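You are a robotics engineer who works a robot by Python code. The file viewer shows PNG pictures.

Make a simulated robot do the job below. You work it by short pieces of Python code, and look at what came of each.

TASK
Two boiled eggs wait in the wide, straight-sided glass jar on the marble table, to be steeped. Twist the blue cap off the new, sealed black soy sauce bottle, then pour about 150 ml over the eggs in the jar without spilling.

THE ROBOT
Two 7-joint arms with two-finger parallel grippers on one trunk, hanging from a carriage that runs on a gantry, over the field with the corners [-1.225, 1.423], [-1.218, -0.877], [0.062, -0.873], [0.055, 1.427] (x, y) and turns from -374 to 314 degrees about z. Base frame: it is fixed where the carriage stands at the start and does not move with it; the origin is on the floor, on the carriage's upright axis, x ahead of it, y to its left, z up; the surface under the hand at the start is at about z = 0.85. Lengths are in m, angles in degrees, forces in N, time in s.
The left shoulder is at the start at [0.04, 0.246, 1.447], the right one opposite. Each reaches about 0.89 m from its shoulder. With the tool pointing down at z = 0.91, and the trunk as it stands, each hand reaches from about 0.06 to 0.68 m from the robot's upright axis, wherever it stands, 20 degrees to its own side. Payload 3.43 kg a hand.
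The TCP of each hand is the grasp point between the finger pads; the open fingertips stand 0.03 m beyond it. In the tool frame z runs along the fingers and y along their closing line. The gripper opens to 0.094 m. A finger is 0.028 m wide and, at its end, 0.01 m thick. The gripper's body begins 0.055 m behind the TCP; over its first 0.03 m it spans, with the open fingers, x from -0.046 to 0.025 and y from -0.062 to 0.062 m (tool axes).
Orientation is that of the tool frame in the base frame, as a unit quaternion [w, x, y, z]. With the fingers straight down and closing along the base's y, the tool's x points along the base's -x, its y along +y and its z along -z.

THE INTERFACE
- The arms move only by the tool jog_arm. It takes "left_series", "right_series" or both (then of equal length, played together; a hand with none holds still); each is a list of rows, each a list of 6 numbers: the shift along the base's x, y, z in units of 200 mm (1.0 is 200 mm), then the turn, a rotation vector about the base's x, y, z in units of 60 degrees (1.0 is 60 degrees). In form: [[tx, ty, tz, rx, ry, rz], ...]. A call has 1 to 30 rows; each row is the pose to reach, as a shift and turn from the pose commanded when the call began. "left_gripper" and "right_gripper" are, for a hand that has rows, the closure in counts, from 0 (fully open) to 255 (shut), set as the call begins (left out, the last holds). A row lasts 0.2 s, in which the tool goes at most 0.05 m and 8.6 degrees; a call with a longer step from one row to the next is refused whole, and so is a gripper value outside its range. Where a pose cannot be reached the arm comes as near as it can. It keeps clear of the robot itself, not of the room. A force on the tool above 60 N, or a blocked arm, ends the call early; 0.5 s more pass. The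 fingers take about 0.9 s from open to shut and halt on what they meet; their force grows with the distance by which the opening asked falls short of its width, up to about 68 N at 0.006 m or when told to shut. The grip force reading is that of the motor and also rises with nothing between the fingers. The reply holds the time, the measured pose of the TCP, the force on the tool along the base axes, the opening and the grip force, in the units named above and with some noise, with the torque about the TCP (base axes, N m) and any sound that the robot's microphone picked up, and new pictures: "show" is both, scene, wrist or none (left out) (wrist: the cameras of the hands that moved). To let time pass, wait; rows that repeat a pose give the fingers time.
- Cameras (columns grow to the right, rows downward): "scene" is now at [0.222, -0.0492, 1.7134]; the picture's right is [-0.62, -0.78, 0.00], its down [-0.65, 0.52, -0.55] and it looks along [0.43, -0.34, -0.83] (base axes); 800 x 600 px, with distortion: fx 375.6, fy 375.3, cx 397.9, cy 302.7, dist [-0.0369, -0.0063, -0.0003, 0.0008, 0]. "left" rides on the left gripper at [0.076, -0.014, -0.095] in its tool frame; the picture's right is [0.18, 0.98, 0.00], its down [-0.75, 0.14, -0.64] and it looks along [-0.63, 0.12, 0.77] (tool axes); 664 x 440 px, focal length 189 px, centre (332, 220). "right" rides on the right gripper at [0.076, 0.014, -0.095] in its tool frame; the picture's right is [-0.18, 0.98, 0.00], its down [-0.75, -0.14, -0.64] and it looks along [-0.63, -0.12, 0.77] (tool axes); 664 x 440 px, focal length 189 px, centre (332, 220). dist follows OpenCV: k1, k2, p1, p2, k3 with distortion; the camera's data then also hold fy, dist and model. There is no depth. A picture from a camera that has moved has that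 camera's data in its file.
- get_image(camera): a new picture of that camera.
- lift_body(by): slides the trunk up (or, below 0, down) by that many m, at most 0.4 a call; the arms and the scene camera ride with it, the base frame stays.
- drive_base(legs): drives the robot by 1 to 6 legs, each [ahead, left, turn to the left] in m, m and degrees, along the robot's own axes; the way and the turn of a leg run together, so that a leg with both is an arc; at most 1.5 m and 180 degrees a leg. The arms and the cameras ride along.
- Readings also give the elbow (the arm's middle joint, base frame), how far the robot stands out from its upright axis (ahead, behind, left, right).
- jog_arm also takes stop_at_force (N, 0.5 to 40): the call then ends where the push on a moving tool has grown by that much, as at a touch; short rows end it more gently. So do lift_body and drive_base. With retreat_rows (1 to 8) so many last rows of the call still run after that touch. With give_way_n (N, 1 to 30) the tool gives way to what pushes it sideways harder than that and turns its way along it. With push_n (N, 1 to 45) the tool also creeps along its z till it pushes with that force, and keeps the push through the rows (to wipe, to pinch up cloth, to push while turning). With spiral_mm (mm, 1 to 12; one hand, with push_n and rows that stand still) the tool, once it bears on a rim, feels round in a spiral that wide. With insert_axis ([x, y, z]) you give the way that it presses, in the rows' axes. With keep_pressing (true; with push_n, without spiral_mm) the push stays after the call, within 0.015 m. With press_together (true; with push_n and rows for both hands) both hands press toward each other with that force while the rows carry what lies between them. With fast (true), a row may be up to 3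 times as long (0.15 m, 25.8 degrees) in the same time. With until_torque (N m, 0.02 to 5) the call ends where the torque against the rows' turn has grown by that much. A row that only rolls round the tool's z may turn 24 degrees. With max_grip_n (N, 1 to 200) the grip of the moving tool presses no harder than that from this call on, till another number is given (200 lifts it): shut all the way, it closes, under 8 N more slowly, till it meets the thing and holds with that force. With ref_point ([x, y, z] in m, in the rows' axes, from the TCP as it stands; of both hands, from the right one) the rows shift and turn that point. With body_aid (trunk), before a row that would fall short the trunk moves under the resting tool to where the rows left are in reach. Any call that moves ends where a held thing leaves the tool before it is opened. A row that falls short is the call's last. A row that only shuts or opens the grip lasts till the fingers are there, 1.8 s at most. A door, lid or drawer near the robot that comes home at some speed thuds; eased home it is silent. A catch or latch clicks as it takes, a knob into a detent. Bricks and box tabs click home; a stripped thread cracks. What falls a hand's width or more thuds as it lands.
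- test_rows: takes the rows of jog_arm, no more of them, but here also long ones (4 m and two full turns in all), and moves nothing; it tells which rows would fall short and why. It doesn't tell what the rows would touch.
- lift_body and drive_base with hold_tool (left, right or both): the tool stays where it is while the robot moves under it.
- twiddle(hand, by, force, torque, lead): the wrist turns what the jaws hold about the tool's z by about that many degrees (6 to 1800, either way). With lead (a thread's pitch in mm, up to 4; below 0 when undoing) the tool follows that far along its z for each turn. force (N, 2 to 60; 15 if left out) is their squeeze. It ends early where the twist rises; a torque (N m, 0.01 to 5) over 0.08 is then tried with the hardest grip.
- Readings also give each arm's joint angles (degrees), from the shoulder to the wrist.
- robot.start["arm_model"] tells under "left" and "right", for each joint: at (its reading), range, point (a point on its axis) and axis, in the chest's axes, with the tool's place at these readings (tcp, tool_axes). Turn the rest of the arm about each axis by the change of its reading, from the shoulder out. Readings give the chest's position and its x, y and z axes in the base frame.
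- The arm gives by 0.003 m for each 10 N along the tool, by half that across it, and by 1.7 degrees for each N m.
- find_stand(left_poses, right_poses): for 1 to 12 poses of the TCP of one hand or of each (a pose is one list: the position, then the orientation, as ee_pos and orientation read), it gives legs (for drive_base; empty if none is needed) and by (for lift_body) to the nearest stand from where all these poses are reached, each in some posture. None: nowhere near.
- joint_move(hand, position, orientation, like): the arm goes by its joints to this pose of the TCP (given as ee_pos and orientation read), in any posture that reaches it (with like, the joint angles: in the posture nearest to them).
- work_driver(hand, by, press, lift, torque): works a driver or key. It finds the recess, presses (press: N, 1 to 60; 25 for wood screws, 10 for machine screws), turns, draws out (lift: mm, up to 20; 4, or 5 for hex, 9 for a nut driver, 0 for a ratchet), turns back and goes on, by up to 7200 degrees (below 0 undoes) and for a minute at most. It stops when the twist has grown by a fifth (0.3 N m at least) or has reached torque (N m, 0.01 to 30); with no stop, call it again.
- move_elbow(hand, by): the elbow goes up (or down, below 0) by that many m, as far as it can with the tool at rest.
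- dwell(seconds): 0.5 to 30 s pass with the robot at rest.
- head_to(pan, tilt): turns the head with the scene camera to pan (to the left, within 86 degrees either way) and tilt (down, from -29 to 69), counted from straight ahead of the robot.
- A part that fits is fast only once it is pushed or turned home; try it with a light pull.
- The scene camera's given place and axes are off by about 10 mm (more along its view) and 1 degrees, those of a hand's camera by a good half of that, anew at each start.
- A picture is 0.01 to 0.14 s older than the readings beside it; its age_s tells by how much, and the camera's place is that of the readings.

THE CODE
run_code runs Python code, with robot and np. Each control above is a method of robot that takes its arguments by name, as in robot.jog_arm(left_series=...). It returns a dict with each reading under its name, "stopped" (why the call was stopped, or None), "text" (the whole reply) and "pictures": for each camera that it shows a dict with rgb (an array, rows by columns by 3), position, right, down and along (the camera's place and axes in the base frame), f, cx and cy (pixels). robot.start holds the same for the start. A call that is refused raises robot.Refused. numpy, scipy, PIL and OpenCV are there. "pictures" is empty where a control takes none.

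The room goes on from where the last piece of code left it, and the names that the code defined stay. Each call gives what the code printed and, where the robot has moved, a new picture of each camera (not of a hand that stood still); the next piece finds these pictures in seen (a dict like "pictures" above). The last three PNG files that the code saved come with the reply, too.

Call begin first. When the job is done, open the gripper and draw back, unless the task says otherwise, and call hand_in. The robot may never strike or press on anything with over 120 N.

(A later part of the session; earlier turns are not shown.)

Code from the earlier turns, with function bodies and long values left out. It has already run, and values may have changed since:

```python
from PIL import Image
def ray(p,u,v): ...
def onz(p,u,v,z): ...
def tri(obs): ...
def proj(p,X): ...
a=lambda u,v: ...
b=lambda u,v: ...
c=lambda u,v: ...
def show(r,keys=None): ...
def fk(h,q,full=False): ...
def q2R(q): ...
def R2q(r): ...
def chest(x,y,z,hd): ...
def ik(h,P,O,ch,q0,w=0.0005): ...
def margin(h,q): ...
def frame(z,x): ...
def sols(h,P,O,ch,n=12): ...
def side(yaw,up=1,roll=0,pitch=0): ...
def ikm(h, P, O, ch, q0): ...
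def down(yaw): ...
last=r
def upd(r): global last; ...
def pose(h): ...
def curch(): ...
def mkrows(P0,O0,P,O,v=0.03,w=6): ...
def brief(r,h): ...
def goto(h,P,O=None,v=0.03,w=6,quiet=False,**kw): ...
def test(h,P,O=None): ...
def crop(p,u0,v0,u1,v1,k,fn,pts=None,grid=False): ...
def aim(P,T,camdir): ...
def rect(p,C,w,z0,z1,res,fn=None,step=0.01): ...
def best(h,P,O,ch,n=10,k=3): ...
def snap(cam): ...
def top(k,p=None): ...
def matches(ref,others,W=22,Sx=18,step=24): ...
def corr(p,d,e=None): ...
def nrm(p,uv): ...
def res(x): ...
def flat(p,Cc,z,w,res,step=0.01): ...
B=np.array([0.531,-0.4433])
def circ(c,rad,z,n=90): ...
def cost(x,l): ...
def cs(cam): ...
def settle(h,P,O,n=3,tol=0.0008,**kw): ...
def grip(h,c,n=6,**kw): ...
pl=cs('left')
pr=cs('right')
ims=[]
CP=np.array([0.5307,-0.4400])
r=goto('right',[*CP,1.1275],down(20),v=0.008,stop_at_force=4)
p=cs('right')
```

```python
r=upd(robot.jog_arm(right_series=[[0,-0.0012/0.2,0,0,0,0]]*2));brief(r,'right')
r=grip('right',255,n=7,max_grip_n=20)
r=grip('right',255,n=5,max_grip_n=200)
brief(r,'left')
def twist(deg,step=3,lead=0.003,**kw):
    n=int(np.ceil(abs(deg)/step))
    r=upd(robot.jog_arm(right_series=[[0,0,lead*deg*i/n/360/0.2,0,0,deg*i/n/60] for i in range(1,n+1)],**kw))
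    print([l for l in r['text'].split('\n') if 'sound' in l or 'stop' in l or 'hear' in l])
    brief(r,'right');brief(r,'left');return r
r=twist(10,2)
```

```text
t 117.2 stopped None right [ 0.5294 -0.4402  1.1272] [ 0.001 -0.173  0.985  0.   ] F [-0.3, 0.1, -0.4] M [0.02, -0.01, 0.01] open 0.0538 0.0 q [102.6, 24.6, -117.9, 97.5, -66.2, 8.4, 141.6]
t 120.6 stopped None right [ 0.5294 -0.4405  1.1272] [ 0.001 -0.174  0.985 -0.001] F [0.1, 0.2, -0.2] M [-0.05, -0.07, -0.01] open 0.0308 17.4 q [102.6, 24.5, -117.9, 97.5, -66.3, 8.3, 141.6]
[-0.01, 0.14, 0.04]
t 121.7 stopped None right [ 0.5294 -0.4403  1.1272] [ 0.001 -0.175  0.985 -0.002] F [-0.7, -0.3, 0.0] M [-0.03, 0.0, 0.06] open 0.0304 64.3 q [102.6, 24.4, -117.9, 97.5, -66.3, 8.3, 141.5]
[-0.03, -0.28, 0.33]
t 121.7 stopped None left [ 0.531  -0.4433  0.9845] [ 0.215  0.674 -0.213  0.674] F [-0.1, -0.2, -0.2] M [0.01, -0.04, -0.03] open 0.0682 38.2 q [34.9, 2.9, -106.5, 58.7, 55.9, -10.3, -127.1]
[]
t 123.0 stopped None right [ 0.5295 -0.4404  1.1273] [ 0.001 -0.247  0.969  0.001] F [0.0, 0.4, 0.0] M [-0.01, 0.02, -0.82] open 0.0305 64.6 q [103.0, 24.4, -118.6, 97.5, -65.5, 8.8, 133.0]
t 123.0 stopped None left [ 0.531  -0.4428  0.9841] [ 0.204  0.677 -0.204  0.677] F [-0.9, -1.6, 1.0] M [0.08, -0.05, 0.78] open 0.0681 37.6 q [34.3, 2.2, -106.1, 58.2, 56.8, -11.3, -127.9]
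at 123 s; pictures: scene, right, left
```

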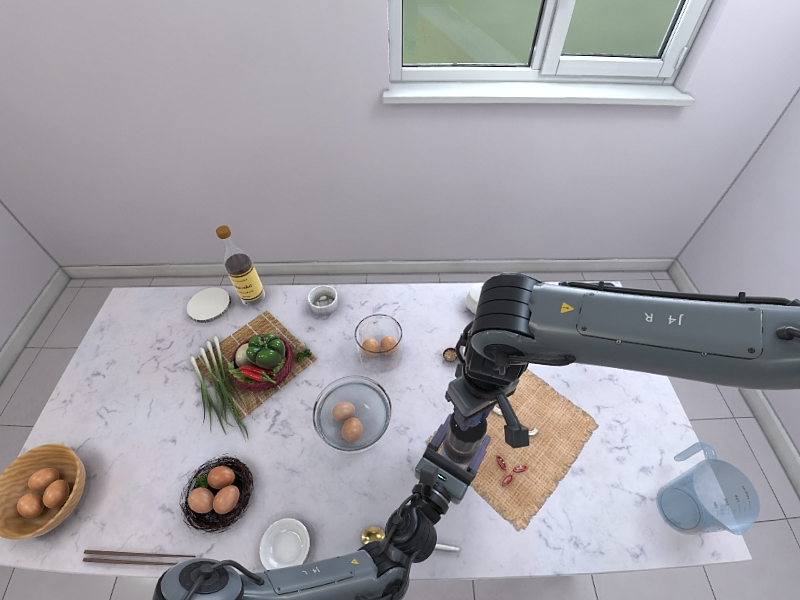

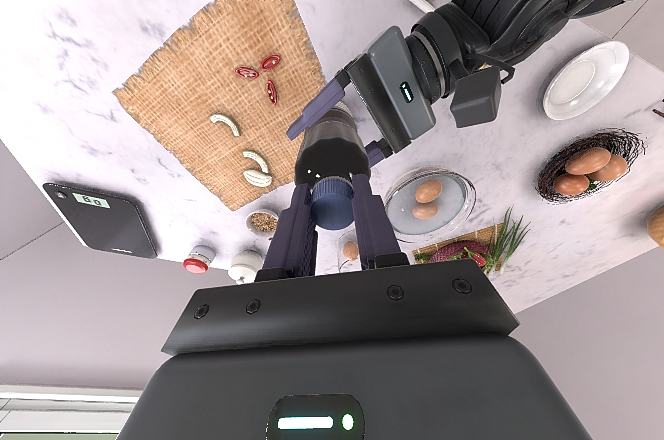

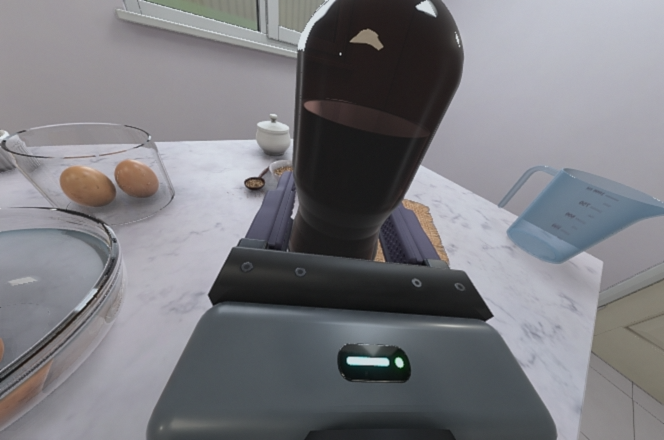

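```python
for i in range(4):
    r=twist(10,2.5)
    if r['stopped'] or np.linalg.norm(r['right_force'])>15: break
print(r['text'])
```

```text
[]
t 124.0 stopped None right [ 0.5292 -0.4405  1.1274] [ 0.    -0.337  0.942  0.   ] F [0.7, 1.0, 0.5] M [-0.03, 0.04, -0.43] open 0.0305 64.6 q [103.7, 24.0, -119.6, 97.7, -64.7, 9.4, 122.7]
t 124.0 stopped None left [ 0.5309 -0.4429  0.9841] [ 0.209  0.675 -0.209  0.676] F [-1.2, -0.8, -0.7] M [0.06, -0.09, 0.41] open 0.0681 37.5 q [34.5, 2.5, -106.3, 58.4, 56.4, -10.8, -127.6]
[]
t 125.2 stopped None right [ 0.5289 -0.4407  1.1275] [ 0.    -0.424  0.906 -0.002] F [0.0, -1.3, -0.5] M [-0.08, -0.04, -0.04] open 0.0305 64.3 q [105.8, 23.2, -122.1, 98.3, -62.8, 10.8, 113.2]
t 125.2 stopped None left [ 0.5309 -0.443   0.9841] [ 0.213  0.675 -0.212  0.674] F [-0.2, -0.2, 0.6] M [-0.05, -0.03, 0.06] open 0.0682 37.5 q [35.1, 3.1, -106.5, 59.7, 56.1, -11.0, -127.9]
[]
t 126.3 stopped None right [ 0.5291 -0.4398  1.1277] [-0.001 -0.501  0.865 -0.002] F [0.1, -0.9, 0.2] M [-0.13, 0.02, -0.03] open 0.0305 63.9 q [106.5, 22.6, -123.1, 98.4, -62.0, 11.2, 103.6]
t 126.3 stopped None left [ 0.531  -0.4427  0.9842] [ 0.212  0.675 -0.212  0.674] F [-0.9, 0.1, 0.1] M [0.0, 0.01, 0.05] open 0.0682 37.8 q [35.1, 3.1, -106.4, 59.6, 56.1, -11.0, -127.7]
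[]
t 127.3 stopped None right [ 0.5293 -0.4398  1.1275] [-0.001 -0.574  0.819 -0.003] F [0.2, -0.5, 2.1] M [-0.08, -0.02, -0.02] open 0.0305 64.7 q [107.2, 22.3, -124.1, 98.6, -61.0, 11.6, 94.1]
t 127.3 stopped None left [ 0.531  -0.4427  0.984 ] [ 0.212  0.674 -0.211  0.675] F [0.7, -0.4, 0.2] M [-0.02, 0.02, 0.03] open 0.0682 37.2 q [35.0, 3.1, -106.4, 59.6, 56.1, -11.0, -127.7]
clock: 127.3
left_ee_pos: [0.531, -0.4427, 0.984]
left_orientation: [0.212, 0.674, -0.211, 0.675]
left_force: [0.7, -0.4, 0.2]
left_moment: [-0.02, 0.02, 0.03]
left_opening: 0.0682
left_finger_force: 37.2
left_joint angles: [35.0, 3.1, -106.4, 59.6, 56.1, -11.0, -127.7]
left_elbow: [0.2687, -0.0735, 1.1597]
right_ee_pos: [0.5293, -0.4398, 1.1275]
right_orientation: [-0.001, -0.574, 0.819, -0.003]
right_force: [0.2, -0.5, 2.1]
right_moment: [-0.08, -0.02, -0.02]
right_opening: 0.0305
right_finger_force: 64.7
right_joint angles: [107.2, 22.3, -124.1, 98.6, -61.0, 11.6, 94.1]
right_elbow: [0.3902, -0.6561, 1.523]
right joints allow a turn about the tool's z of: [80.0, -270.0]
trunk travel left (down, up): [-0.6, 0.181]
robot x, y, heading: [0.0395, -0.3046, -0.3]
stands out: [0.546, 0.094, 0.314, 0.429]
chest position: [0.0396, -0.3042, 1.4439]
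chest axes: [[1.0, -0.0056, 0.0001], [0.0056, 1.0, 0.0], [-0.0001, 0.0, 1.0]]
head pan, tilt: [-0.1, 52.0]
at 127 s; pictures: scene, right, left
```

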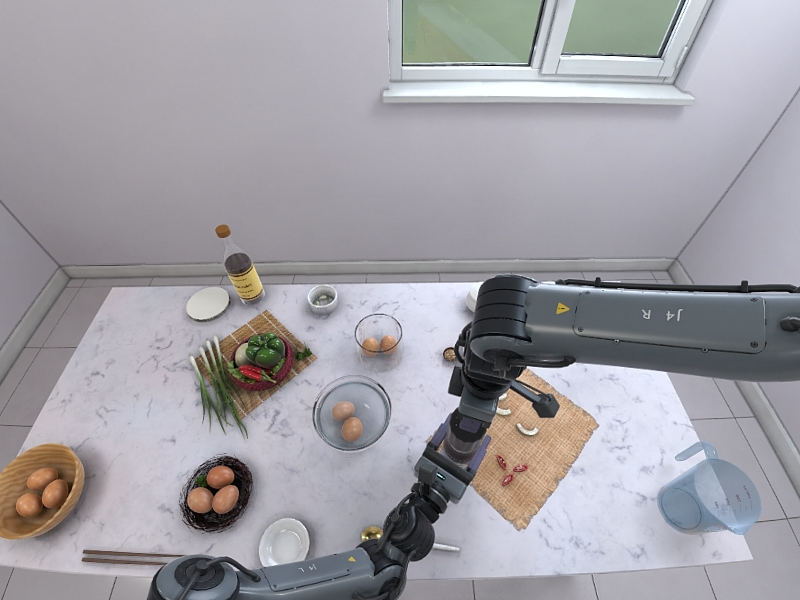

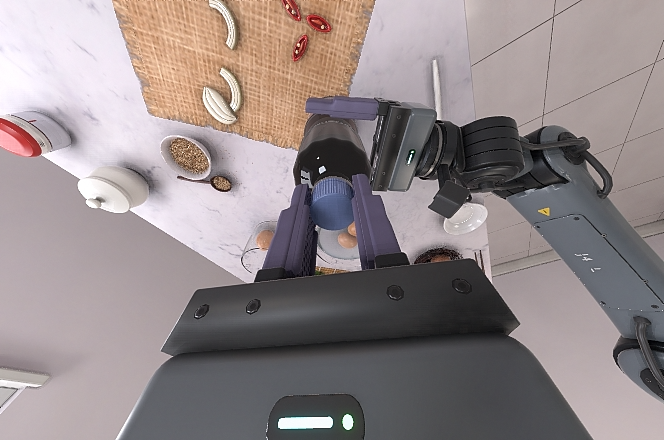

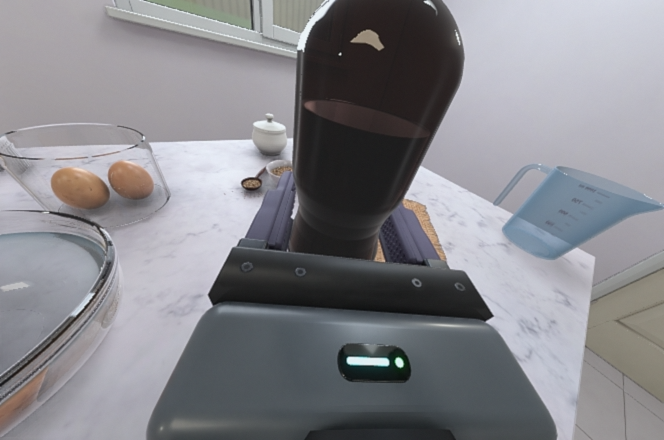

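```python
tot=50
for i in range(8):
    fz=last['right_force'][2]
    r=twist(30,5,lead=0.003+np.clip(fz*0.0012,-0.003,0.003)*(abs(fz)>1.2));tot+=30
    if r['stopped'] or np.linalg.norm(r['right_force'])>12: break
print(tot)
```

```text
[]
t 128.9 stopped None right [ 0.5302 -0.4402  1.127 ] [ 0.     0.768 -0.64   0.003] F [0.3, -1.8, 0.5] M [-0.21, 0.03, 0.0] open 0.0305 64.7 q [108.1, 21.7, -126.1, 98.8, -59.0, 12.2, 64.4]
t 128.9 stopped None left [ 0.5309 -0.4427  0.9843] [ 0.211  0.674 -0.213  0.675] F [0.4, 0.2, -0.3] M [0.06, 0.0, 0.07] open 0.0682 37.4 q [34.8, 2.7, -106.4, 58.6, 56.2, -10.6, -127.5]
[]
t 130.5 stopped None right [ 0.5291 -0.4408  1.1286] [ 0.002  0.908 -0.42   0.001] F [0.2, -2.6, 0.3] M [-0.32, -0.01, -0.02] open 0.0305 64.3 q [108.7, 21.1, -126.9, 98.8, -58.3, 12.8, 35.0]
t 130.5 stopped None left [ 0.5309 -0.4426  0.9842] [ 0.212  0.674 -0.211  0.675] F [0.6, 1.1, 0.6] M [-0.03, 0.02, 0.05] open 0.0682 37.5 q [34.8, 2.8, -106.4, 58.9, 56.2, -10.6, -127.5]
[]
t 132.1 stopped None right [ 0.5295 -0.4417  1.1284] [ 0.004  0.985 -0.173 -0.001] F [0.0, -1.3, -0.2] M [-0.24, 0.03, -0.02] open 0.0305 64.5 q [109.3, 20.8, -127.8, 98.9, -57.6, 13.4, 5.4]
t 132.1 stopped None left [ 0.5309 -0.4428  0.9842] [ 0.21   0.674 -0.214  0.675] F [-0.8, 0.8, 0.0] M [0.12, 0.0, 0.05] open 0.0682 37.4 q [34.9, 2.9, -106.5, 59.0, 56.1, -10.8, -127.7]
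[]
t 133.7 stopped None right [ 0.5309 -0.4397  1.1285] [ 0.006  0.996  0.089 -0.001] F [0.1, -0.5, 0.9] M [-0.38, 0.05, -0.04] open 0.0305 64.3 q [107.7, 21.4, -125.6, 98.5, -59.7, 12.0, -25.5]
t 133.7 stopped None left [ 0.5308 -0.4424  0.9842] [ 0.21   0.674 -0.212  0.676] F [-0.3, -0.1, 0.3] M [0.07, -0.03, 0.04] open 0.0682 37.7 q [34.6, 2.6, -106.5, 58.1, 56.3, -10.3, -127.4]
[]
t 135.2 stopped None right [ 0.5307 -0.44    1.1289] [ 0.007  0.94   0.342 -0.001] F [1.2, -3.1, 0.5] M [-0.37, -0.13, -0.05] open 0.0305 64.4 q [108.9, 20.9, -126.8, 98.9, -58.7, 12.6, -54.5]
t 135.2 stopped None left [ 0.5308 -0.4427  0.9843] [ 0.21   0.674 -0.212  0.676] F [-0.1, 2.5, 1.0] M [0.13, -0.1, 0.03] open 0.0682 37.2 q [34.8, 2.8, -106.5, 58.8, 56.3, -10.6, -127.7]
[]
t 137.0 stopped None right [ 0.5304 -0.4398  1.1285] [ 0.007  0.817  0.577 -0.003] F [1.5, -2.9, 1.3] M [-0.36, -0.16, -0.04] open 0.0305 64.2 q [109.5, 20.4, -127.8, 98.9, -57.9, 13.3, -84.6]
t 137.0 stopped None left [ 0.5306 -0.4425  0.9842] [ 0.212  0.675 -0.211  0.675] F [-2.4, 1.4, -0.6] M [0.06, 0.03, 0.0] open 0.0681 37.3 q [34.9, 3.0, -106.4, 59.2, 56.1, -10.8, -127.6]
[]
t 138.5 stopped None right [ 0.5302 -0.4397  1.1288] [ 0.006  0.642  0.766 -0.001] F [1.3, -2.6, -0.7] M [-0.22, -0.32, 0.0] open 0.0305 64.2 q [109.5, 20.9, -127.3, 99.3, -58.1, 12.7, -114.2]
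t 138.5 stopped None left [ 0.5306 -0.4425  0.9842] [ 0.213  0.674 -0.212  0.675] F [-1.5, 1.6, 0.0] M [-0.04, 0.08, 0.06] open 0.0681 36.4 q [35.0, 3.1, -106.5, 59.5, 56.2, -10.9, -127.7]
[]
t 140.0 stopped None right [ 0.5301 -0.4397  1.1298] [ 0.002  0.423  0.906 -0.001] F [0.3, -1.9, 0.0] M [-0.03, 0.0, -0.01] open 0.0305 64.2 q [110.0, 20.6, -128.2, 99.3, -56.9, 13.5, -144.1]
t 140.0 stopped None left [ 0.5306 -0.4428  0.9843] [ 0.213  0.674 -0.211  0.675] F [-0.5, 0.6, 1.4] M [-0.05, 0.08, 0.03] open 0.0681 36.9 q [34.8, 2.9, -106.4, 59.0, 56.2, -10.6, -127.4]
290
at 140 s; pictures: scene, right, left
```

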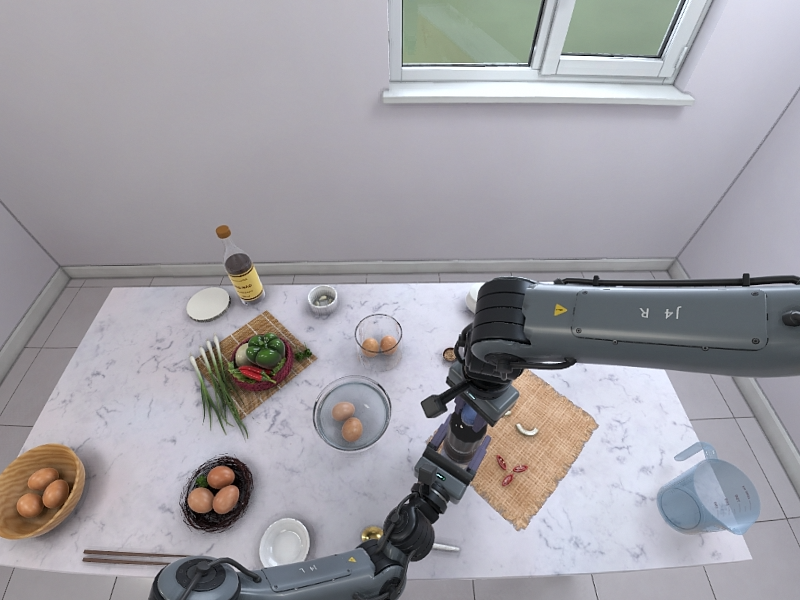

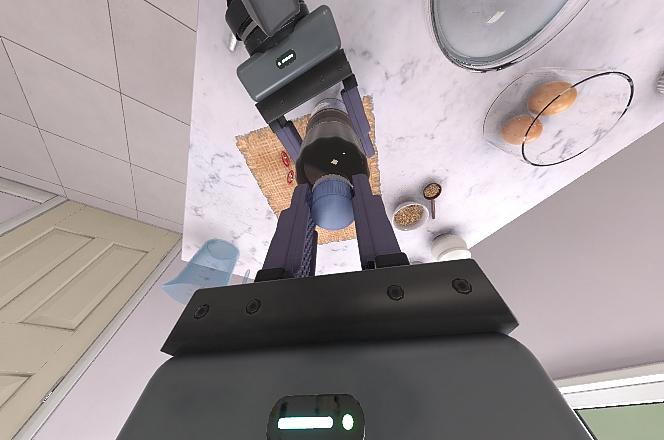

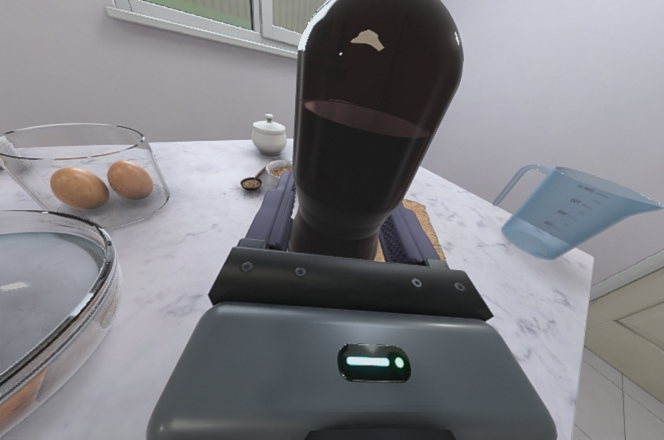

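```python
r=upd(robot.jog_arm(right_series=[[0,0,0.001/0.2,0,0,0],[0,0,0.002/0.2,0,0,0]]+[[0,0,0.002/0.2,0,0,0]]*5))
brief(r,'right');brief(r,'left');print(r.get('right_mean force'),r.get('left_mean force'))
```

```text
t 141.5 stopped None right [ 0.5311 -0.4409  1.1325] [ 0.001  0.424  0.906 -0.001] F [0.5, -0.8, -0.7] M [-0.02, 0.0, 0.02] open 0.0305 64.6 q [110.1, 20.8, -128.2, 99.4, -57.0, 13.6, -144.0]
t 141.5 stopped None left [ 0.5306 -0.4429  0.9843] [ 0.211  0.675 -0.211  0.675] F [-0.1, 1.3, 1.0] M [-0.01, 0.02, -0.03] open 0.0681 37.1 q [34.9, 2.9, -106.4, 59.1, 56.1, -10.7, -127.5]
[0.33, -0.9, -0.46] [-0.5, 0.77, 0.99]
at 142 s; pictures: scene, left
```

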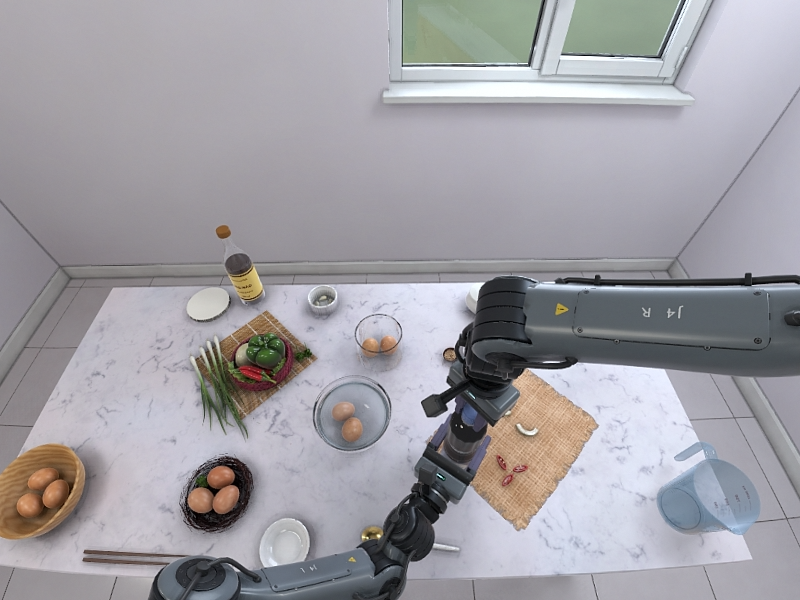

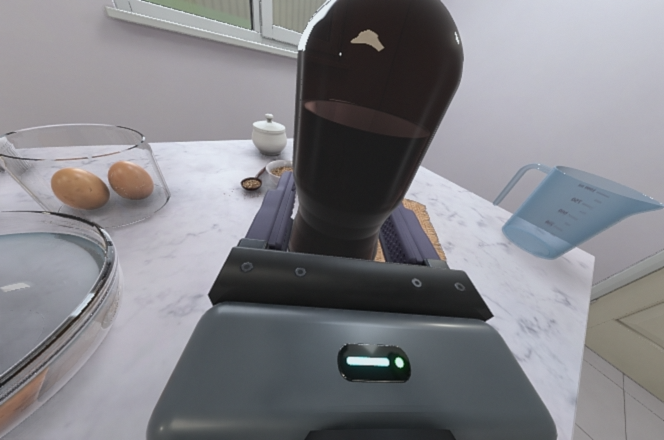

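```python
r=upd(robot.jog_arm(right_series=[[0,0,0.002*i/0.2,0,0,0] for i in range(1,6)],stop_at_force=4));brief(r,'right');brief(r,'left')
if not r['stopped']:
    r=upd(robot.jog_arm(right_series=[[0,0,0.004*i/0.2,0,0,0] for i in range(1,10)],stop_at_force=4));brief(r,'right');brief(r,'left')
p=cs('right');crop(p,250,90,420,250,6,'a.png')
```

```text
t 142.8 stopped None right [ 0.5277 -0.4406  1.1402] [0.002 0.424 0.906 0.   ] F [0.6, -1.6, -0.6] M [0.0, -0.03, 0.01] open 0.0305 64.0 q [111.1, 21.1, -127.7, 100.1, -57.7, 14.2, -143.7]
t 142.8 stopped None left [ 0.5306 -0.4428  0.9842] [ 0.212  0.674 -0.212  0.675] F [-0.7, 0.5, 1.1] M [0.02, -0.03, -0.01] open 0.0681 36.7 q [34.9, 2.9, -106.5, 59.0, 56.2, -10.6, -127.6]
t 145.1 stopped None right [ 0.5295 -0.44    1.1788] [0.002 0.424 0.906 0.   ] F [0.0, -0.2, 0.3] M [-0.02, 0.04, 0.02] open 0.0305 64.2 q [115.1, 22.1, -125.9, 101.5, -60.3, 17.5, -143.7]
t 145.1 stopped None left [ 0.531  -0.443   0.9842] [ 0.212  0.674 -0.213  0.675] F [-0.7, 0.3, 0.0] M [0.07, 0.0, 0.03] open 0.0681 36.9 q [34.9, 2.9, -106.4, 59.0, 56.1, -10.7, -127.6]
at 145 s; pictures: scene, right, left, a.png
```

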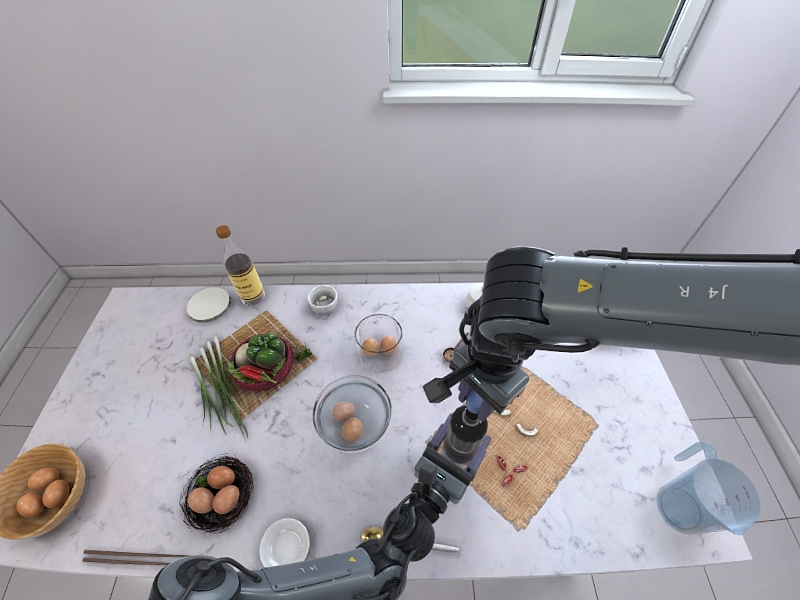

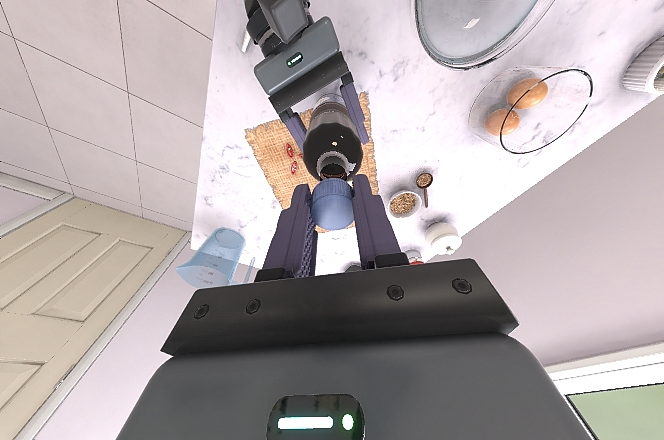

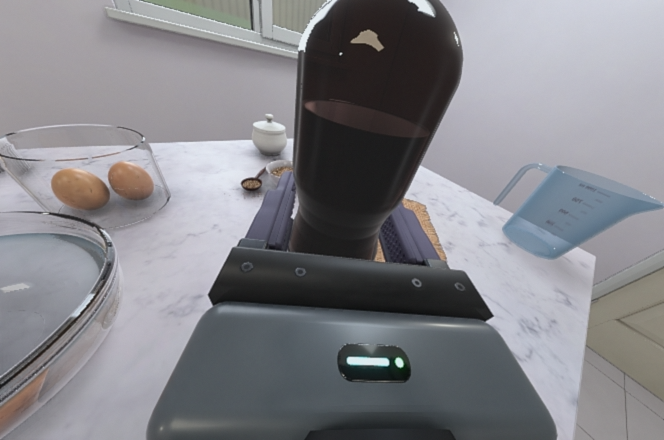

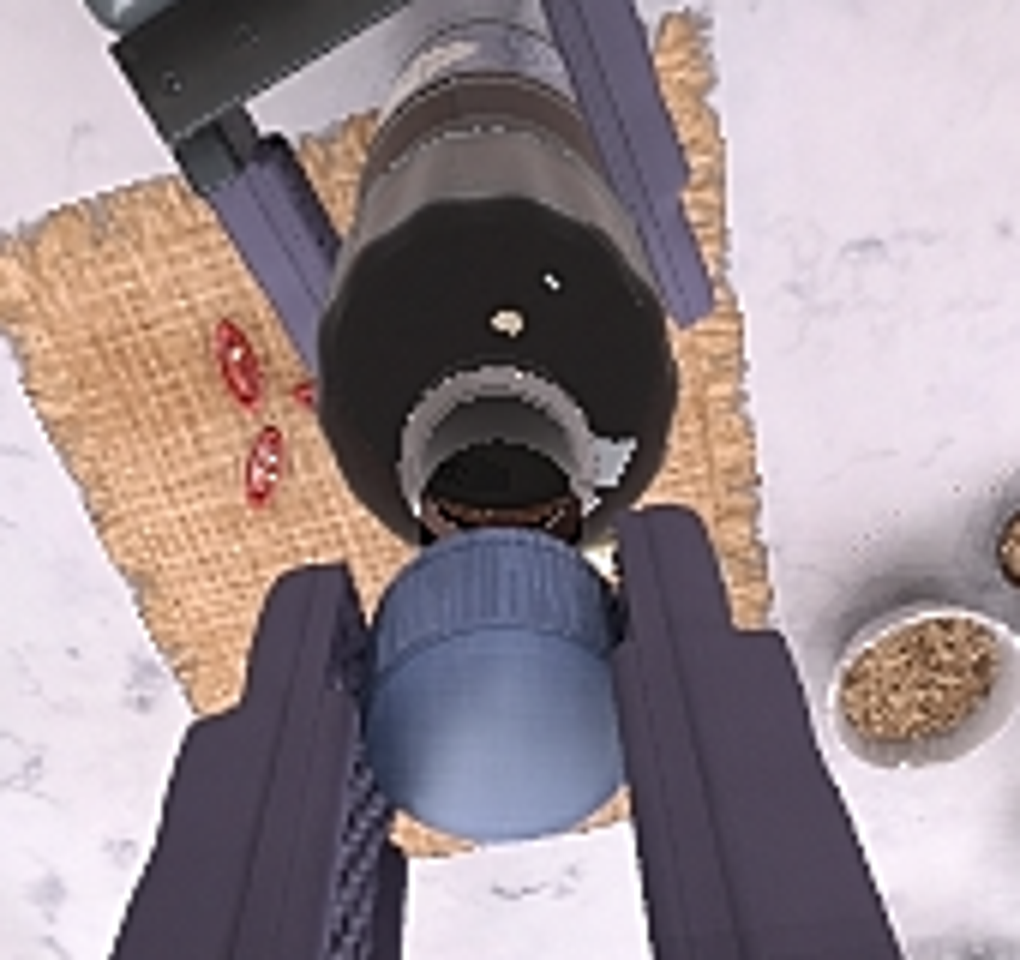

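```python
P0,O0=pose('right')
r=goto('right',P0-0.06*O0[:,0]+[0,0,-0.005],O0,v=0.015)
upd(robot.dwell(seconds=0.5))
pm1=cs('right');Image.fromarray(flat(pm1,CP,1.115,0.04,0.0001)).save('a.png')
r=goto('right',[0.55,-0.52,1.18],down(200),w=8)
r=goto('right',[0.55,-0.53,1.17],down(110),w=8)
Pw=np.array([0.555,-0.55,1.15]);Ow=aim(Pw,[0.53,-0.42,1.02],[0,0,-1])
r=goto('right',Pw,Ow)
upd(robot.dwell(seconds=0.5))
pm2=cs('right');Image.fromarray(rect(pm2,CP,0.05,1.0,1.14,0.00015)).save('b.png')
```

```text
t 146.5 stopped None right [ 0.5682 -0.4854  1.175 ] [0.001 0.424 0.906 0.   ] F [0.1, 0.7, -0.3] M [-0.01, -0.03, -0.01] open 0.0305 64.7 q [114.6, 24.3, -129.6, 94.0, -59.6, 20.1, -152.8]
t 150.3 stopped None right [ 0.5503 -0.5211  1.1786] [-0.001  0.984  0.177  0.001] F [0.1, -0.3, -0.4] M [0.0, -0.04, -0.02] open 0.0305 64.3 q [106.9, 35.3, -115.6, 97.2, -72.7, 11.5, -50.0]
t 153.1 stopped None right [ 0.5511 -0.5304  1.169 ] [ 0.001  0.819 -0.573  0.001] F [-0.5, 0.7, 0.5] M [0.01, 0.0, -0.01] open 0.0305 64.1 q [106.6, 36.2, -116.3, 97.1, -72.3, 11.2, 39.2]
t 155.2 stopped None right [ 0.5536 -0.5512  1.1505] [-0.248  0.712 -0.586 -0.297] F [0.7, -0.3, -0.3] M [0.0, 0.02, 0.0] open 0.0305 64.0 q [90.9, 52.9, -108.2, 83.7, -52.5, 44.3, 28.3]
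at 156 s; pictures: scene, right, a.png, b.png
```

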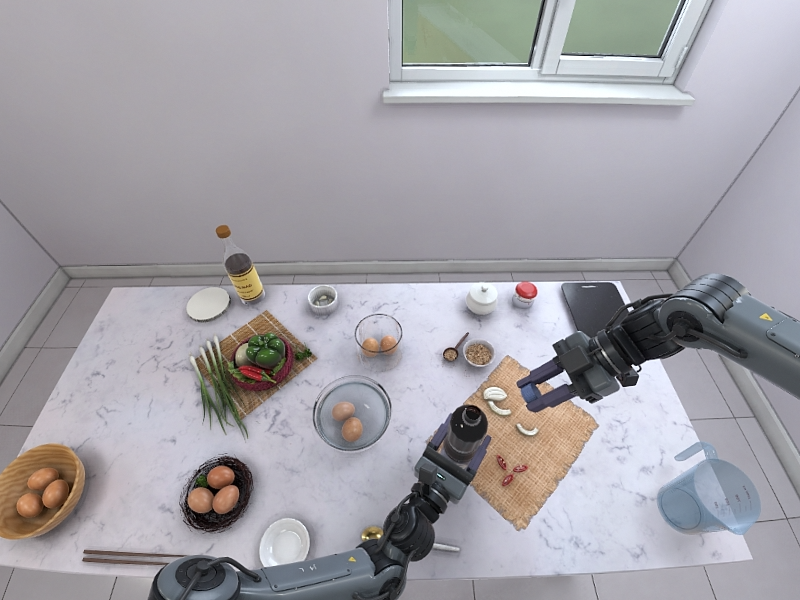

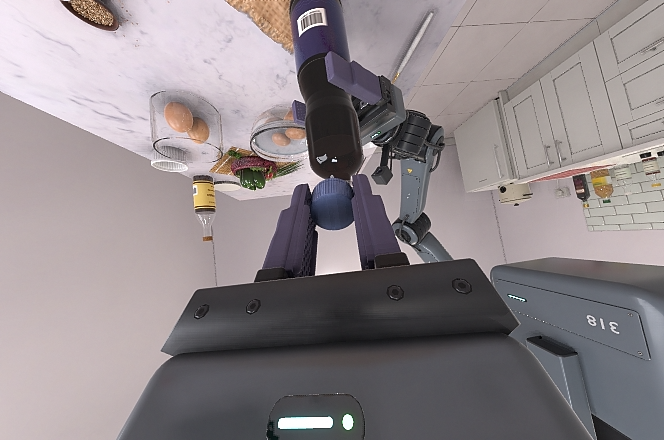

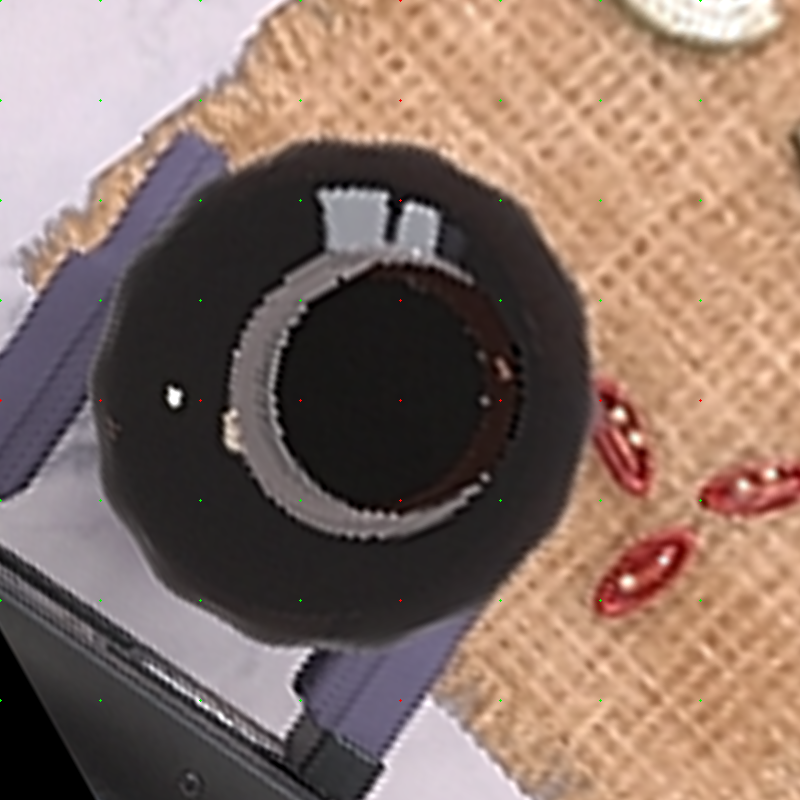

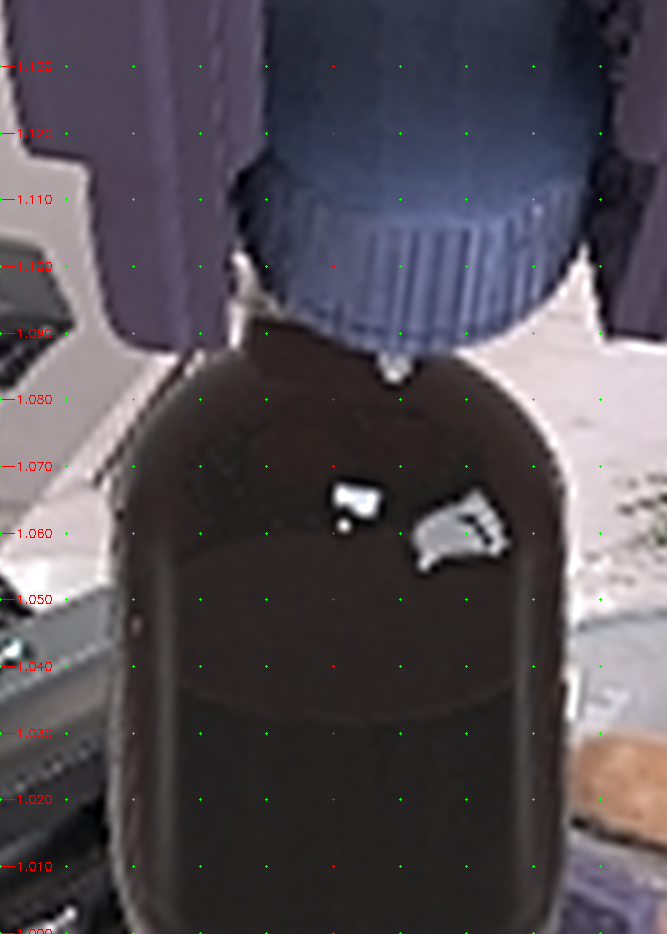

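```python
r=goto('right',[0.50,-0.64,1.15],down(100),w=7)
test('right',[0.41,-0.70,0.92],down(100))
r=goto('right',[0.41,-0.70,0.94],down(100),v=0.03,stop_at_force=None) if False else goto('right',[0.41,-0.70,0.94],down(100),v=0.03)
print(r['right_elbow'])
```

```text
t 157.5 stopped None right [ 0.501  -0.6386  1.1499] [-0.002  0.766 -0.642 -0.001] F [-0.2, -0.3, 0.1] M [-0.02, 0.02, -0.01] open 0.0305 64.6 q [107.2, 55.2, -119.0, 105.9, -73.0, 5.4, 38.8]
every row is in reach
t 159.5 stopped None right [ 0.4091 -0.7011  0.9392] [ 0.     0.766 -0.643 -0.002] F [0.2, 0.4, 0.0] M [-0.01, -0.03, -0.02] open 0.0305 64.6 q [78.3, 62.6, -122.4, 100.0, -48.2, -11.8, 24.0]
[0.247, -0.84, 1.3983]
at 159 s; pictures: scene, right, left
```

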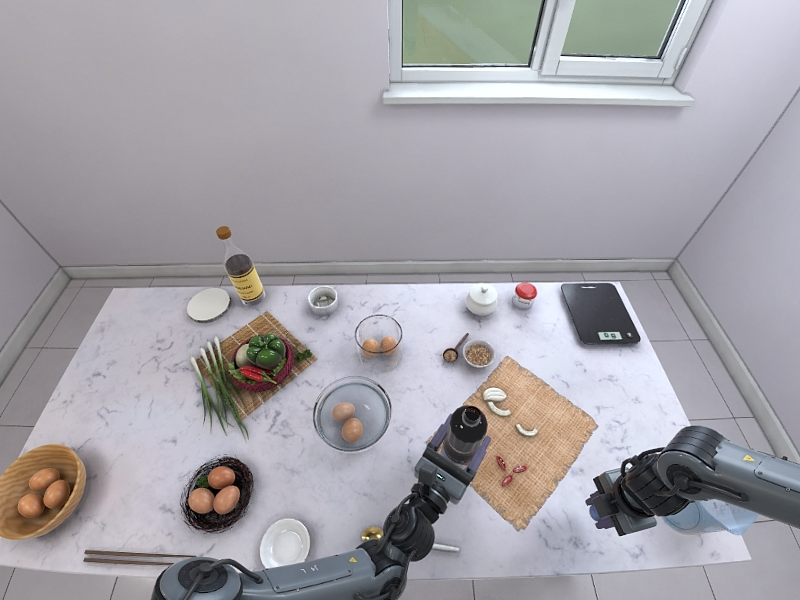

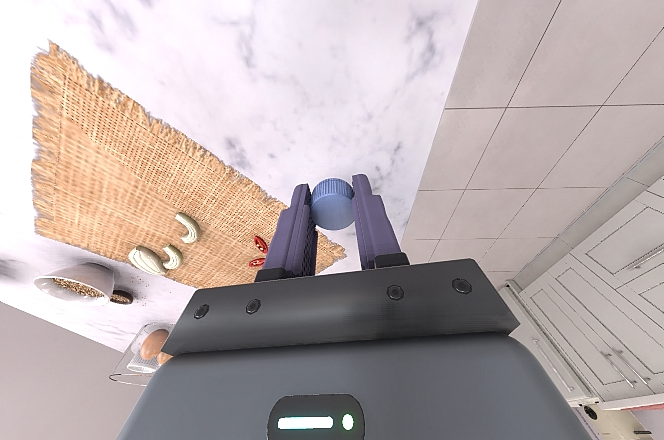

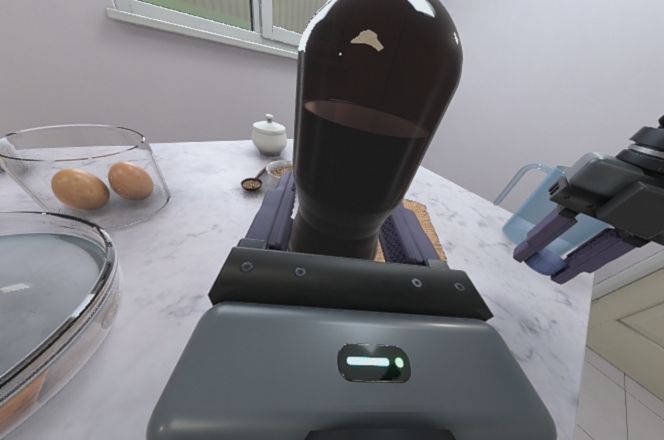

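```python
r=goto('right',[0.41,-0.69,0.94],down(165),w=8)
r=goto('right',[0.41,-0.69,0.893],down(165),v=0.012,stop_at_force=3)
r=goto('right',[0.41,-0.69,0.874],down(165),v=0.0015,stop_at_force=2.5)
r=upd(robot.dwell(seconds=1));brief(r,'right');print(r['right_mean force'])
```

```text
t 161.6 stopped None right [ 0.4092 -0.6898  0.9398] [ 0.003  0.991 -0.133  0.001] F [-0.7, 0.2, -0.1] M [-0.01, 0.04, 0.03] open 0.0305 64.2 q [77.8, 61.6, -121.3, 101.0, -49.4, -13.4, -38.9]
t 164.0 stopped None right [ 0.4103 -0.6894  0.8936] [-0.001  0.991 -0.133  0.   ] F [0.2, -1.3, -0.2] M [-0.03, -0.02, 0.02] open 0.0305 64.2 q [71.7, 57.5, -121.7, 93.8, -43.1, -12.4, -41.2]
t 167.1 stopped stopped in row 13 (right hand): the force on the tool changed by as much as was asked; the commanded pose now lies on the row's line, as far along as the tool got right [ 0.4106 -0.6913  0.8792] [-0.001  0.992 -0.128  0.   ] F [-0.3, 0.3, 0.0] M [0.01, 0.0, 0.02] open 0.0305 64.2 q [69.8, 56.0, -121.7, 91.1, -41.4, -11.8, -42.4]
clock: 167.1
left_ee_pos: [0.5309, -0.4428, 0.9842]
left_orientation: [0.212, 0.673, -0.213, 0.676]
left_force: [0.6, -0.3, 0.5]
left_moment: [0.05, -0.03, 0.02]
left_opening: 0.0681
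left_finger_force: 36.3
left_joint angles: [34.7, 2.6, -106.4, 58.2, 56.2, -10.3, -127.3]
left_elbow: [0.2646, -0.0735, 1.1664]
right_ee_pos: [0.4106, -0.6913, 0.8792]
right_orientation: [-0.001, 0.992, -0.128, 0.0]
right_force: [-0.3, 0.3, 0.0]
right_moment: [0.01, 0.0, 0.02]
right_opening: 0.0305
right_finger_force: 64.2
right_joint angles: [69.8, 56.0, -121.7, 91.1, -41.4, -11.8, -42.4]
right_elbow: [0.2682, -0.8216, 1.3603]
right joints allow a turn about the tool's z of: [230.0, -140.0]
trunk travel left (down, up): [-0.602, 0.179]
robot x, y, heading: [0.0395, -0.3046, -0.3]
stands out: [0.543, 0.094, 0.313, 0.592]
chest position: [0.0392, -0.3044, 1.4489]
chest axes: [[1.0, -0.0056, 0.0], [0.0056, 1.0, 0.0001], [0.0, -0.0001, 1.0]]
head pan, tilt: [-0.1, 52.0]
stopped in row 13 (right hand): the force on the tool changed by as much as was asked; the commanded pose now lies on the row's line, as far along as the tool got
t 168.1 stopped None right [ 0.4112 -0.6906  0.8792] [-0.001  0.992 -0.128  0.   ] F [0.0, -0.5, 0.5] M [0.03, 0.0, 0.02] open 0.0305 64.2 q [69.8, 56.0, -121.7, 91.2, -41.4, -11.9, -42.3]
[0.08, -0.44, 0.37]
at 168 s; pictures: scene, right, left
```

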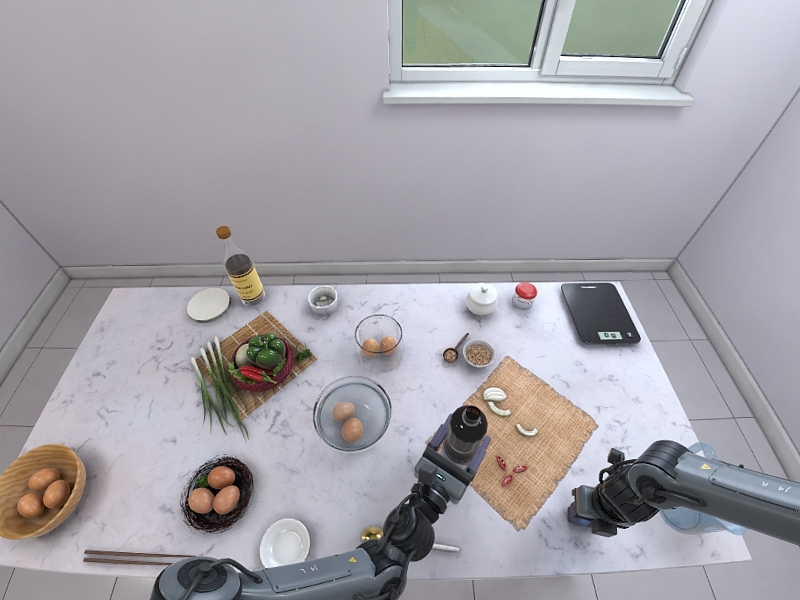

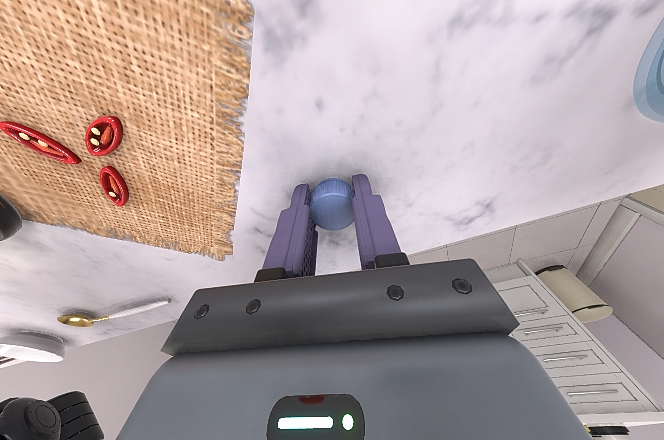

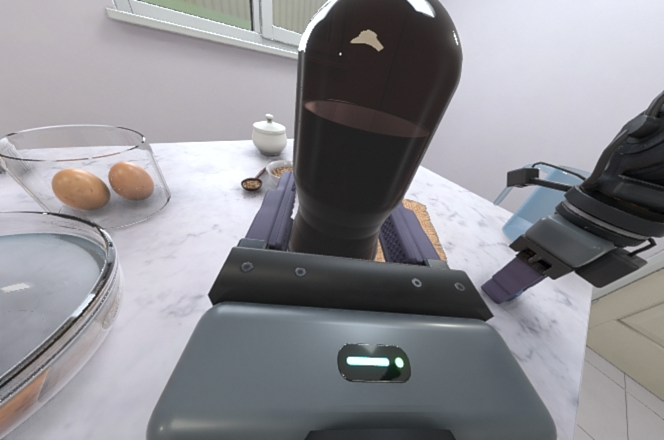

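```python
r=grip('right',110,n=5)
r=goto('right',[0.411,-0.69,0.95],down(165),v=0.015)
r=goto('right',[0.43,-0.68,1.12],down(120),right_gripper=0)
# bottle model: height above base -> inner radius
hz=np.array([0.003,0.012,0.098,0.115,0.136,0.157,0.170,0.214,0.225,0.233,0.239,0.267])
hr=np.array([0.028,0.0340,0.0340,0.0325,0.0285,0.0320,0.0330,0.0330,0.030,0.022,0.0115,0.0115])
zz=np.linspace(hz[0],hz[-1],600);rr=np.interp(zz,hz,hr);dzz=zz[1]-zz[0]
def vol_up(h): return (np.pi*rr**2*(zz<h)).sum()*dzz*1e6
def vol_tilt(th,head=0):
    t=np.radians(th);d=(-0.0115+head+(hz[-1]-zz)/np.tan(t));u=np.clip(d/rr,-1,1)
    return (rr**2*(np.pi/2+np.arcsin(u)+u*np.sqrt(1-u*u))).sum()*dzz*1e6
V0=vol_up(0.198);print(V0,vol_up(0.3))
for th in range(68,90,2):print(th,round(V0-vol_tilt(th)))
for h in (0.17,0.16,0.155,0.15,0.145):print(h,round(V0-vol_up(h)))
```

```text
t 170.2 stopped None right [ 0.4102 -0.6917  0.881 ] [-0.001  0.992 -0.128  0.   ] F [-0.8, 0.2, 0.2] M [-0.02, -0.02, -0.02] open 0.0534 0.0 q [69.8, 56.0, -121.7, 91.2, -41.4, -11.9, -42.4]
[0.13, 0.29, 0.38]
t 171.7 stopped None right [ 0.4129 -0.6893  0.9493] [-0.001  0.992 -0.128  0.001] F [-0.2, -0.7, 0.2] M [-0.02, 0.0, 0.0] open 0.0534 0.1 q [77.3, 62.7, -118.9, 101.6, -51.1, -13.1, -39.8]
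t 173.7 stopped None right [ 0.4282 -0.6797  1.1186] [-0.001  0.864 -0.504 -0.003] F [0.2, -0.7, 0.0] M [-0.03, -0.01, 0.02] open 0.0934 0.1 q [92.2, 70.4, -105.2, 115.8, -77.8, -4.7, 14.9]
660.0932017780602 783.3733224597278
68 -67
70 -56
72 -43
74 -27
76 -4
78 28
80 74
82 138
84 212
86 290
88 368
0.17 97
0.16 129
0.155 146
0.15 161
0.145 175
at 174 s; pictures: scene, right
```

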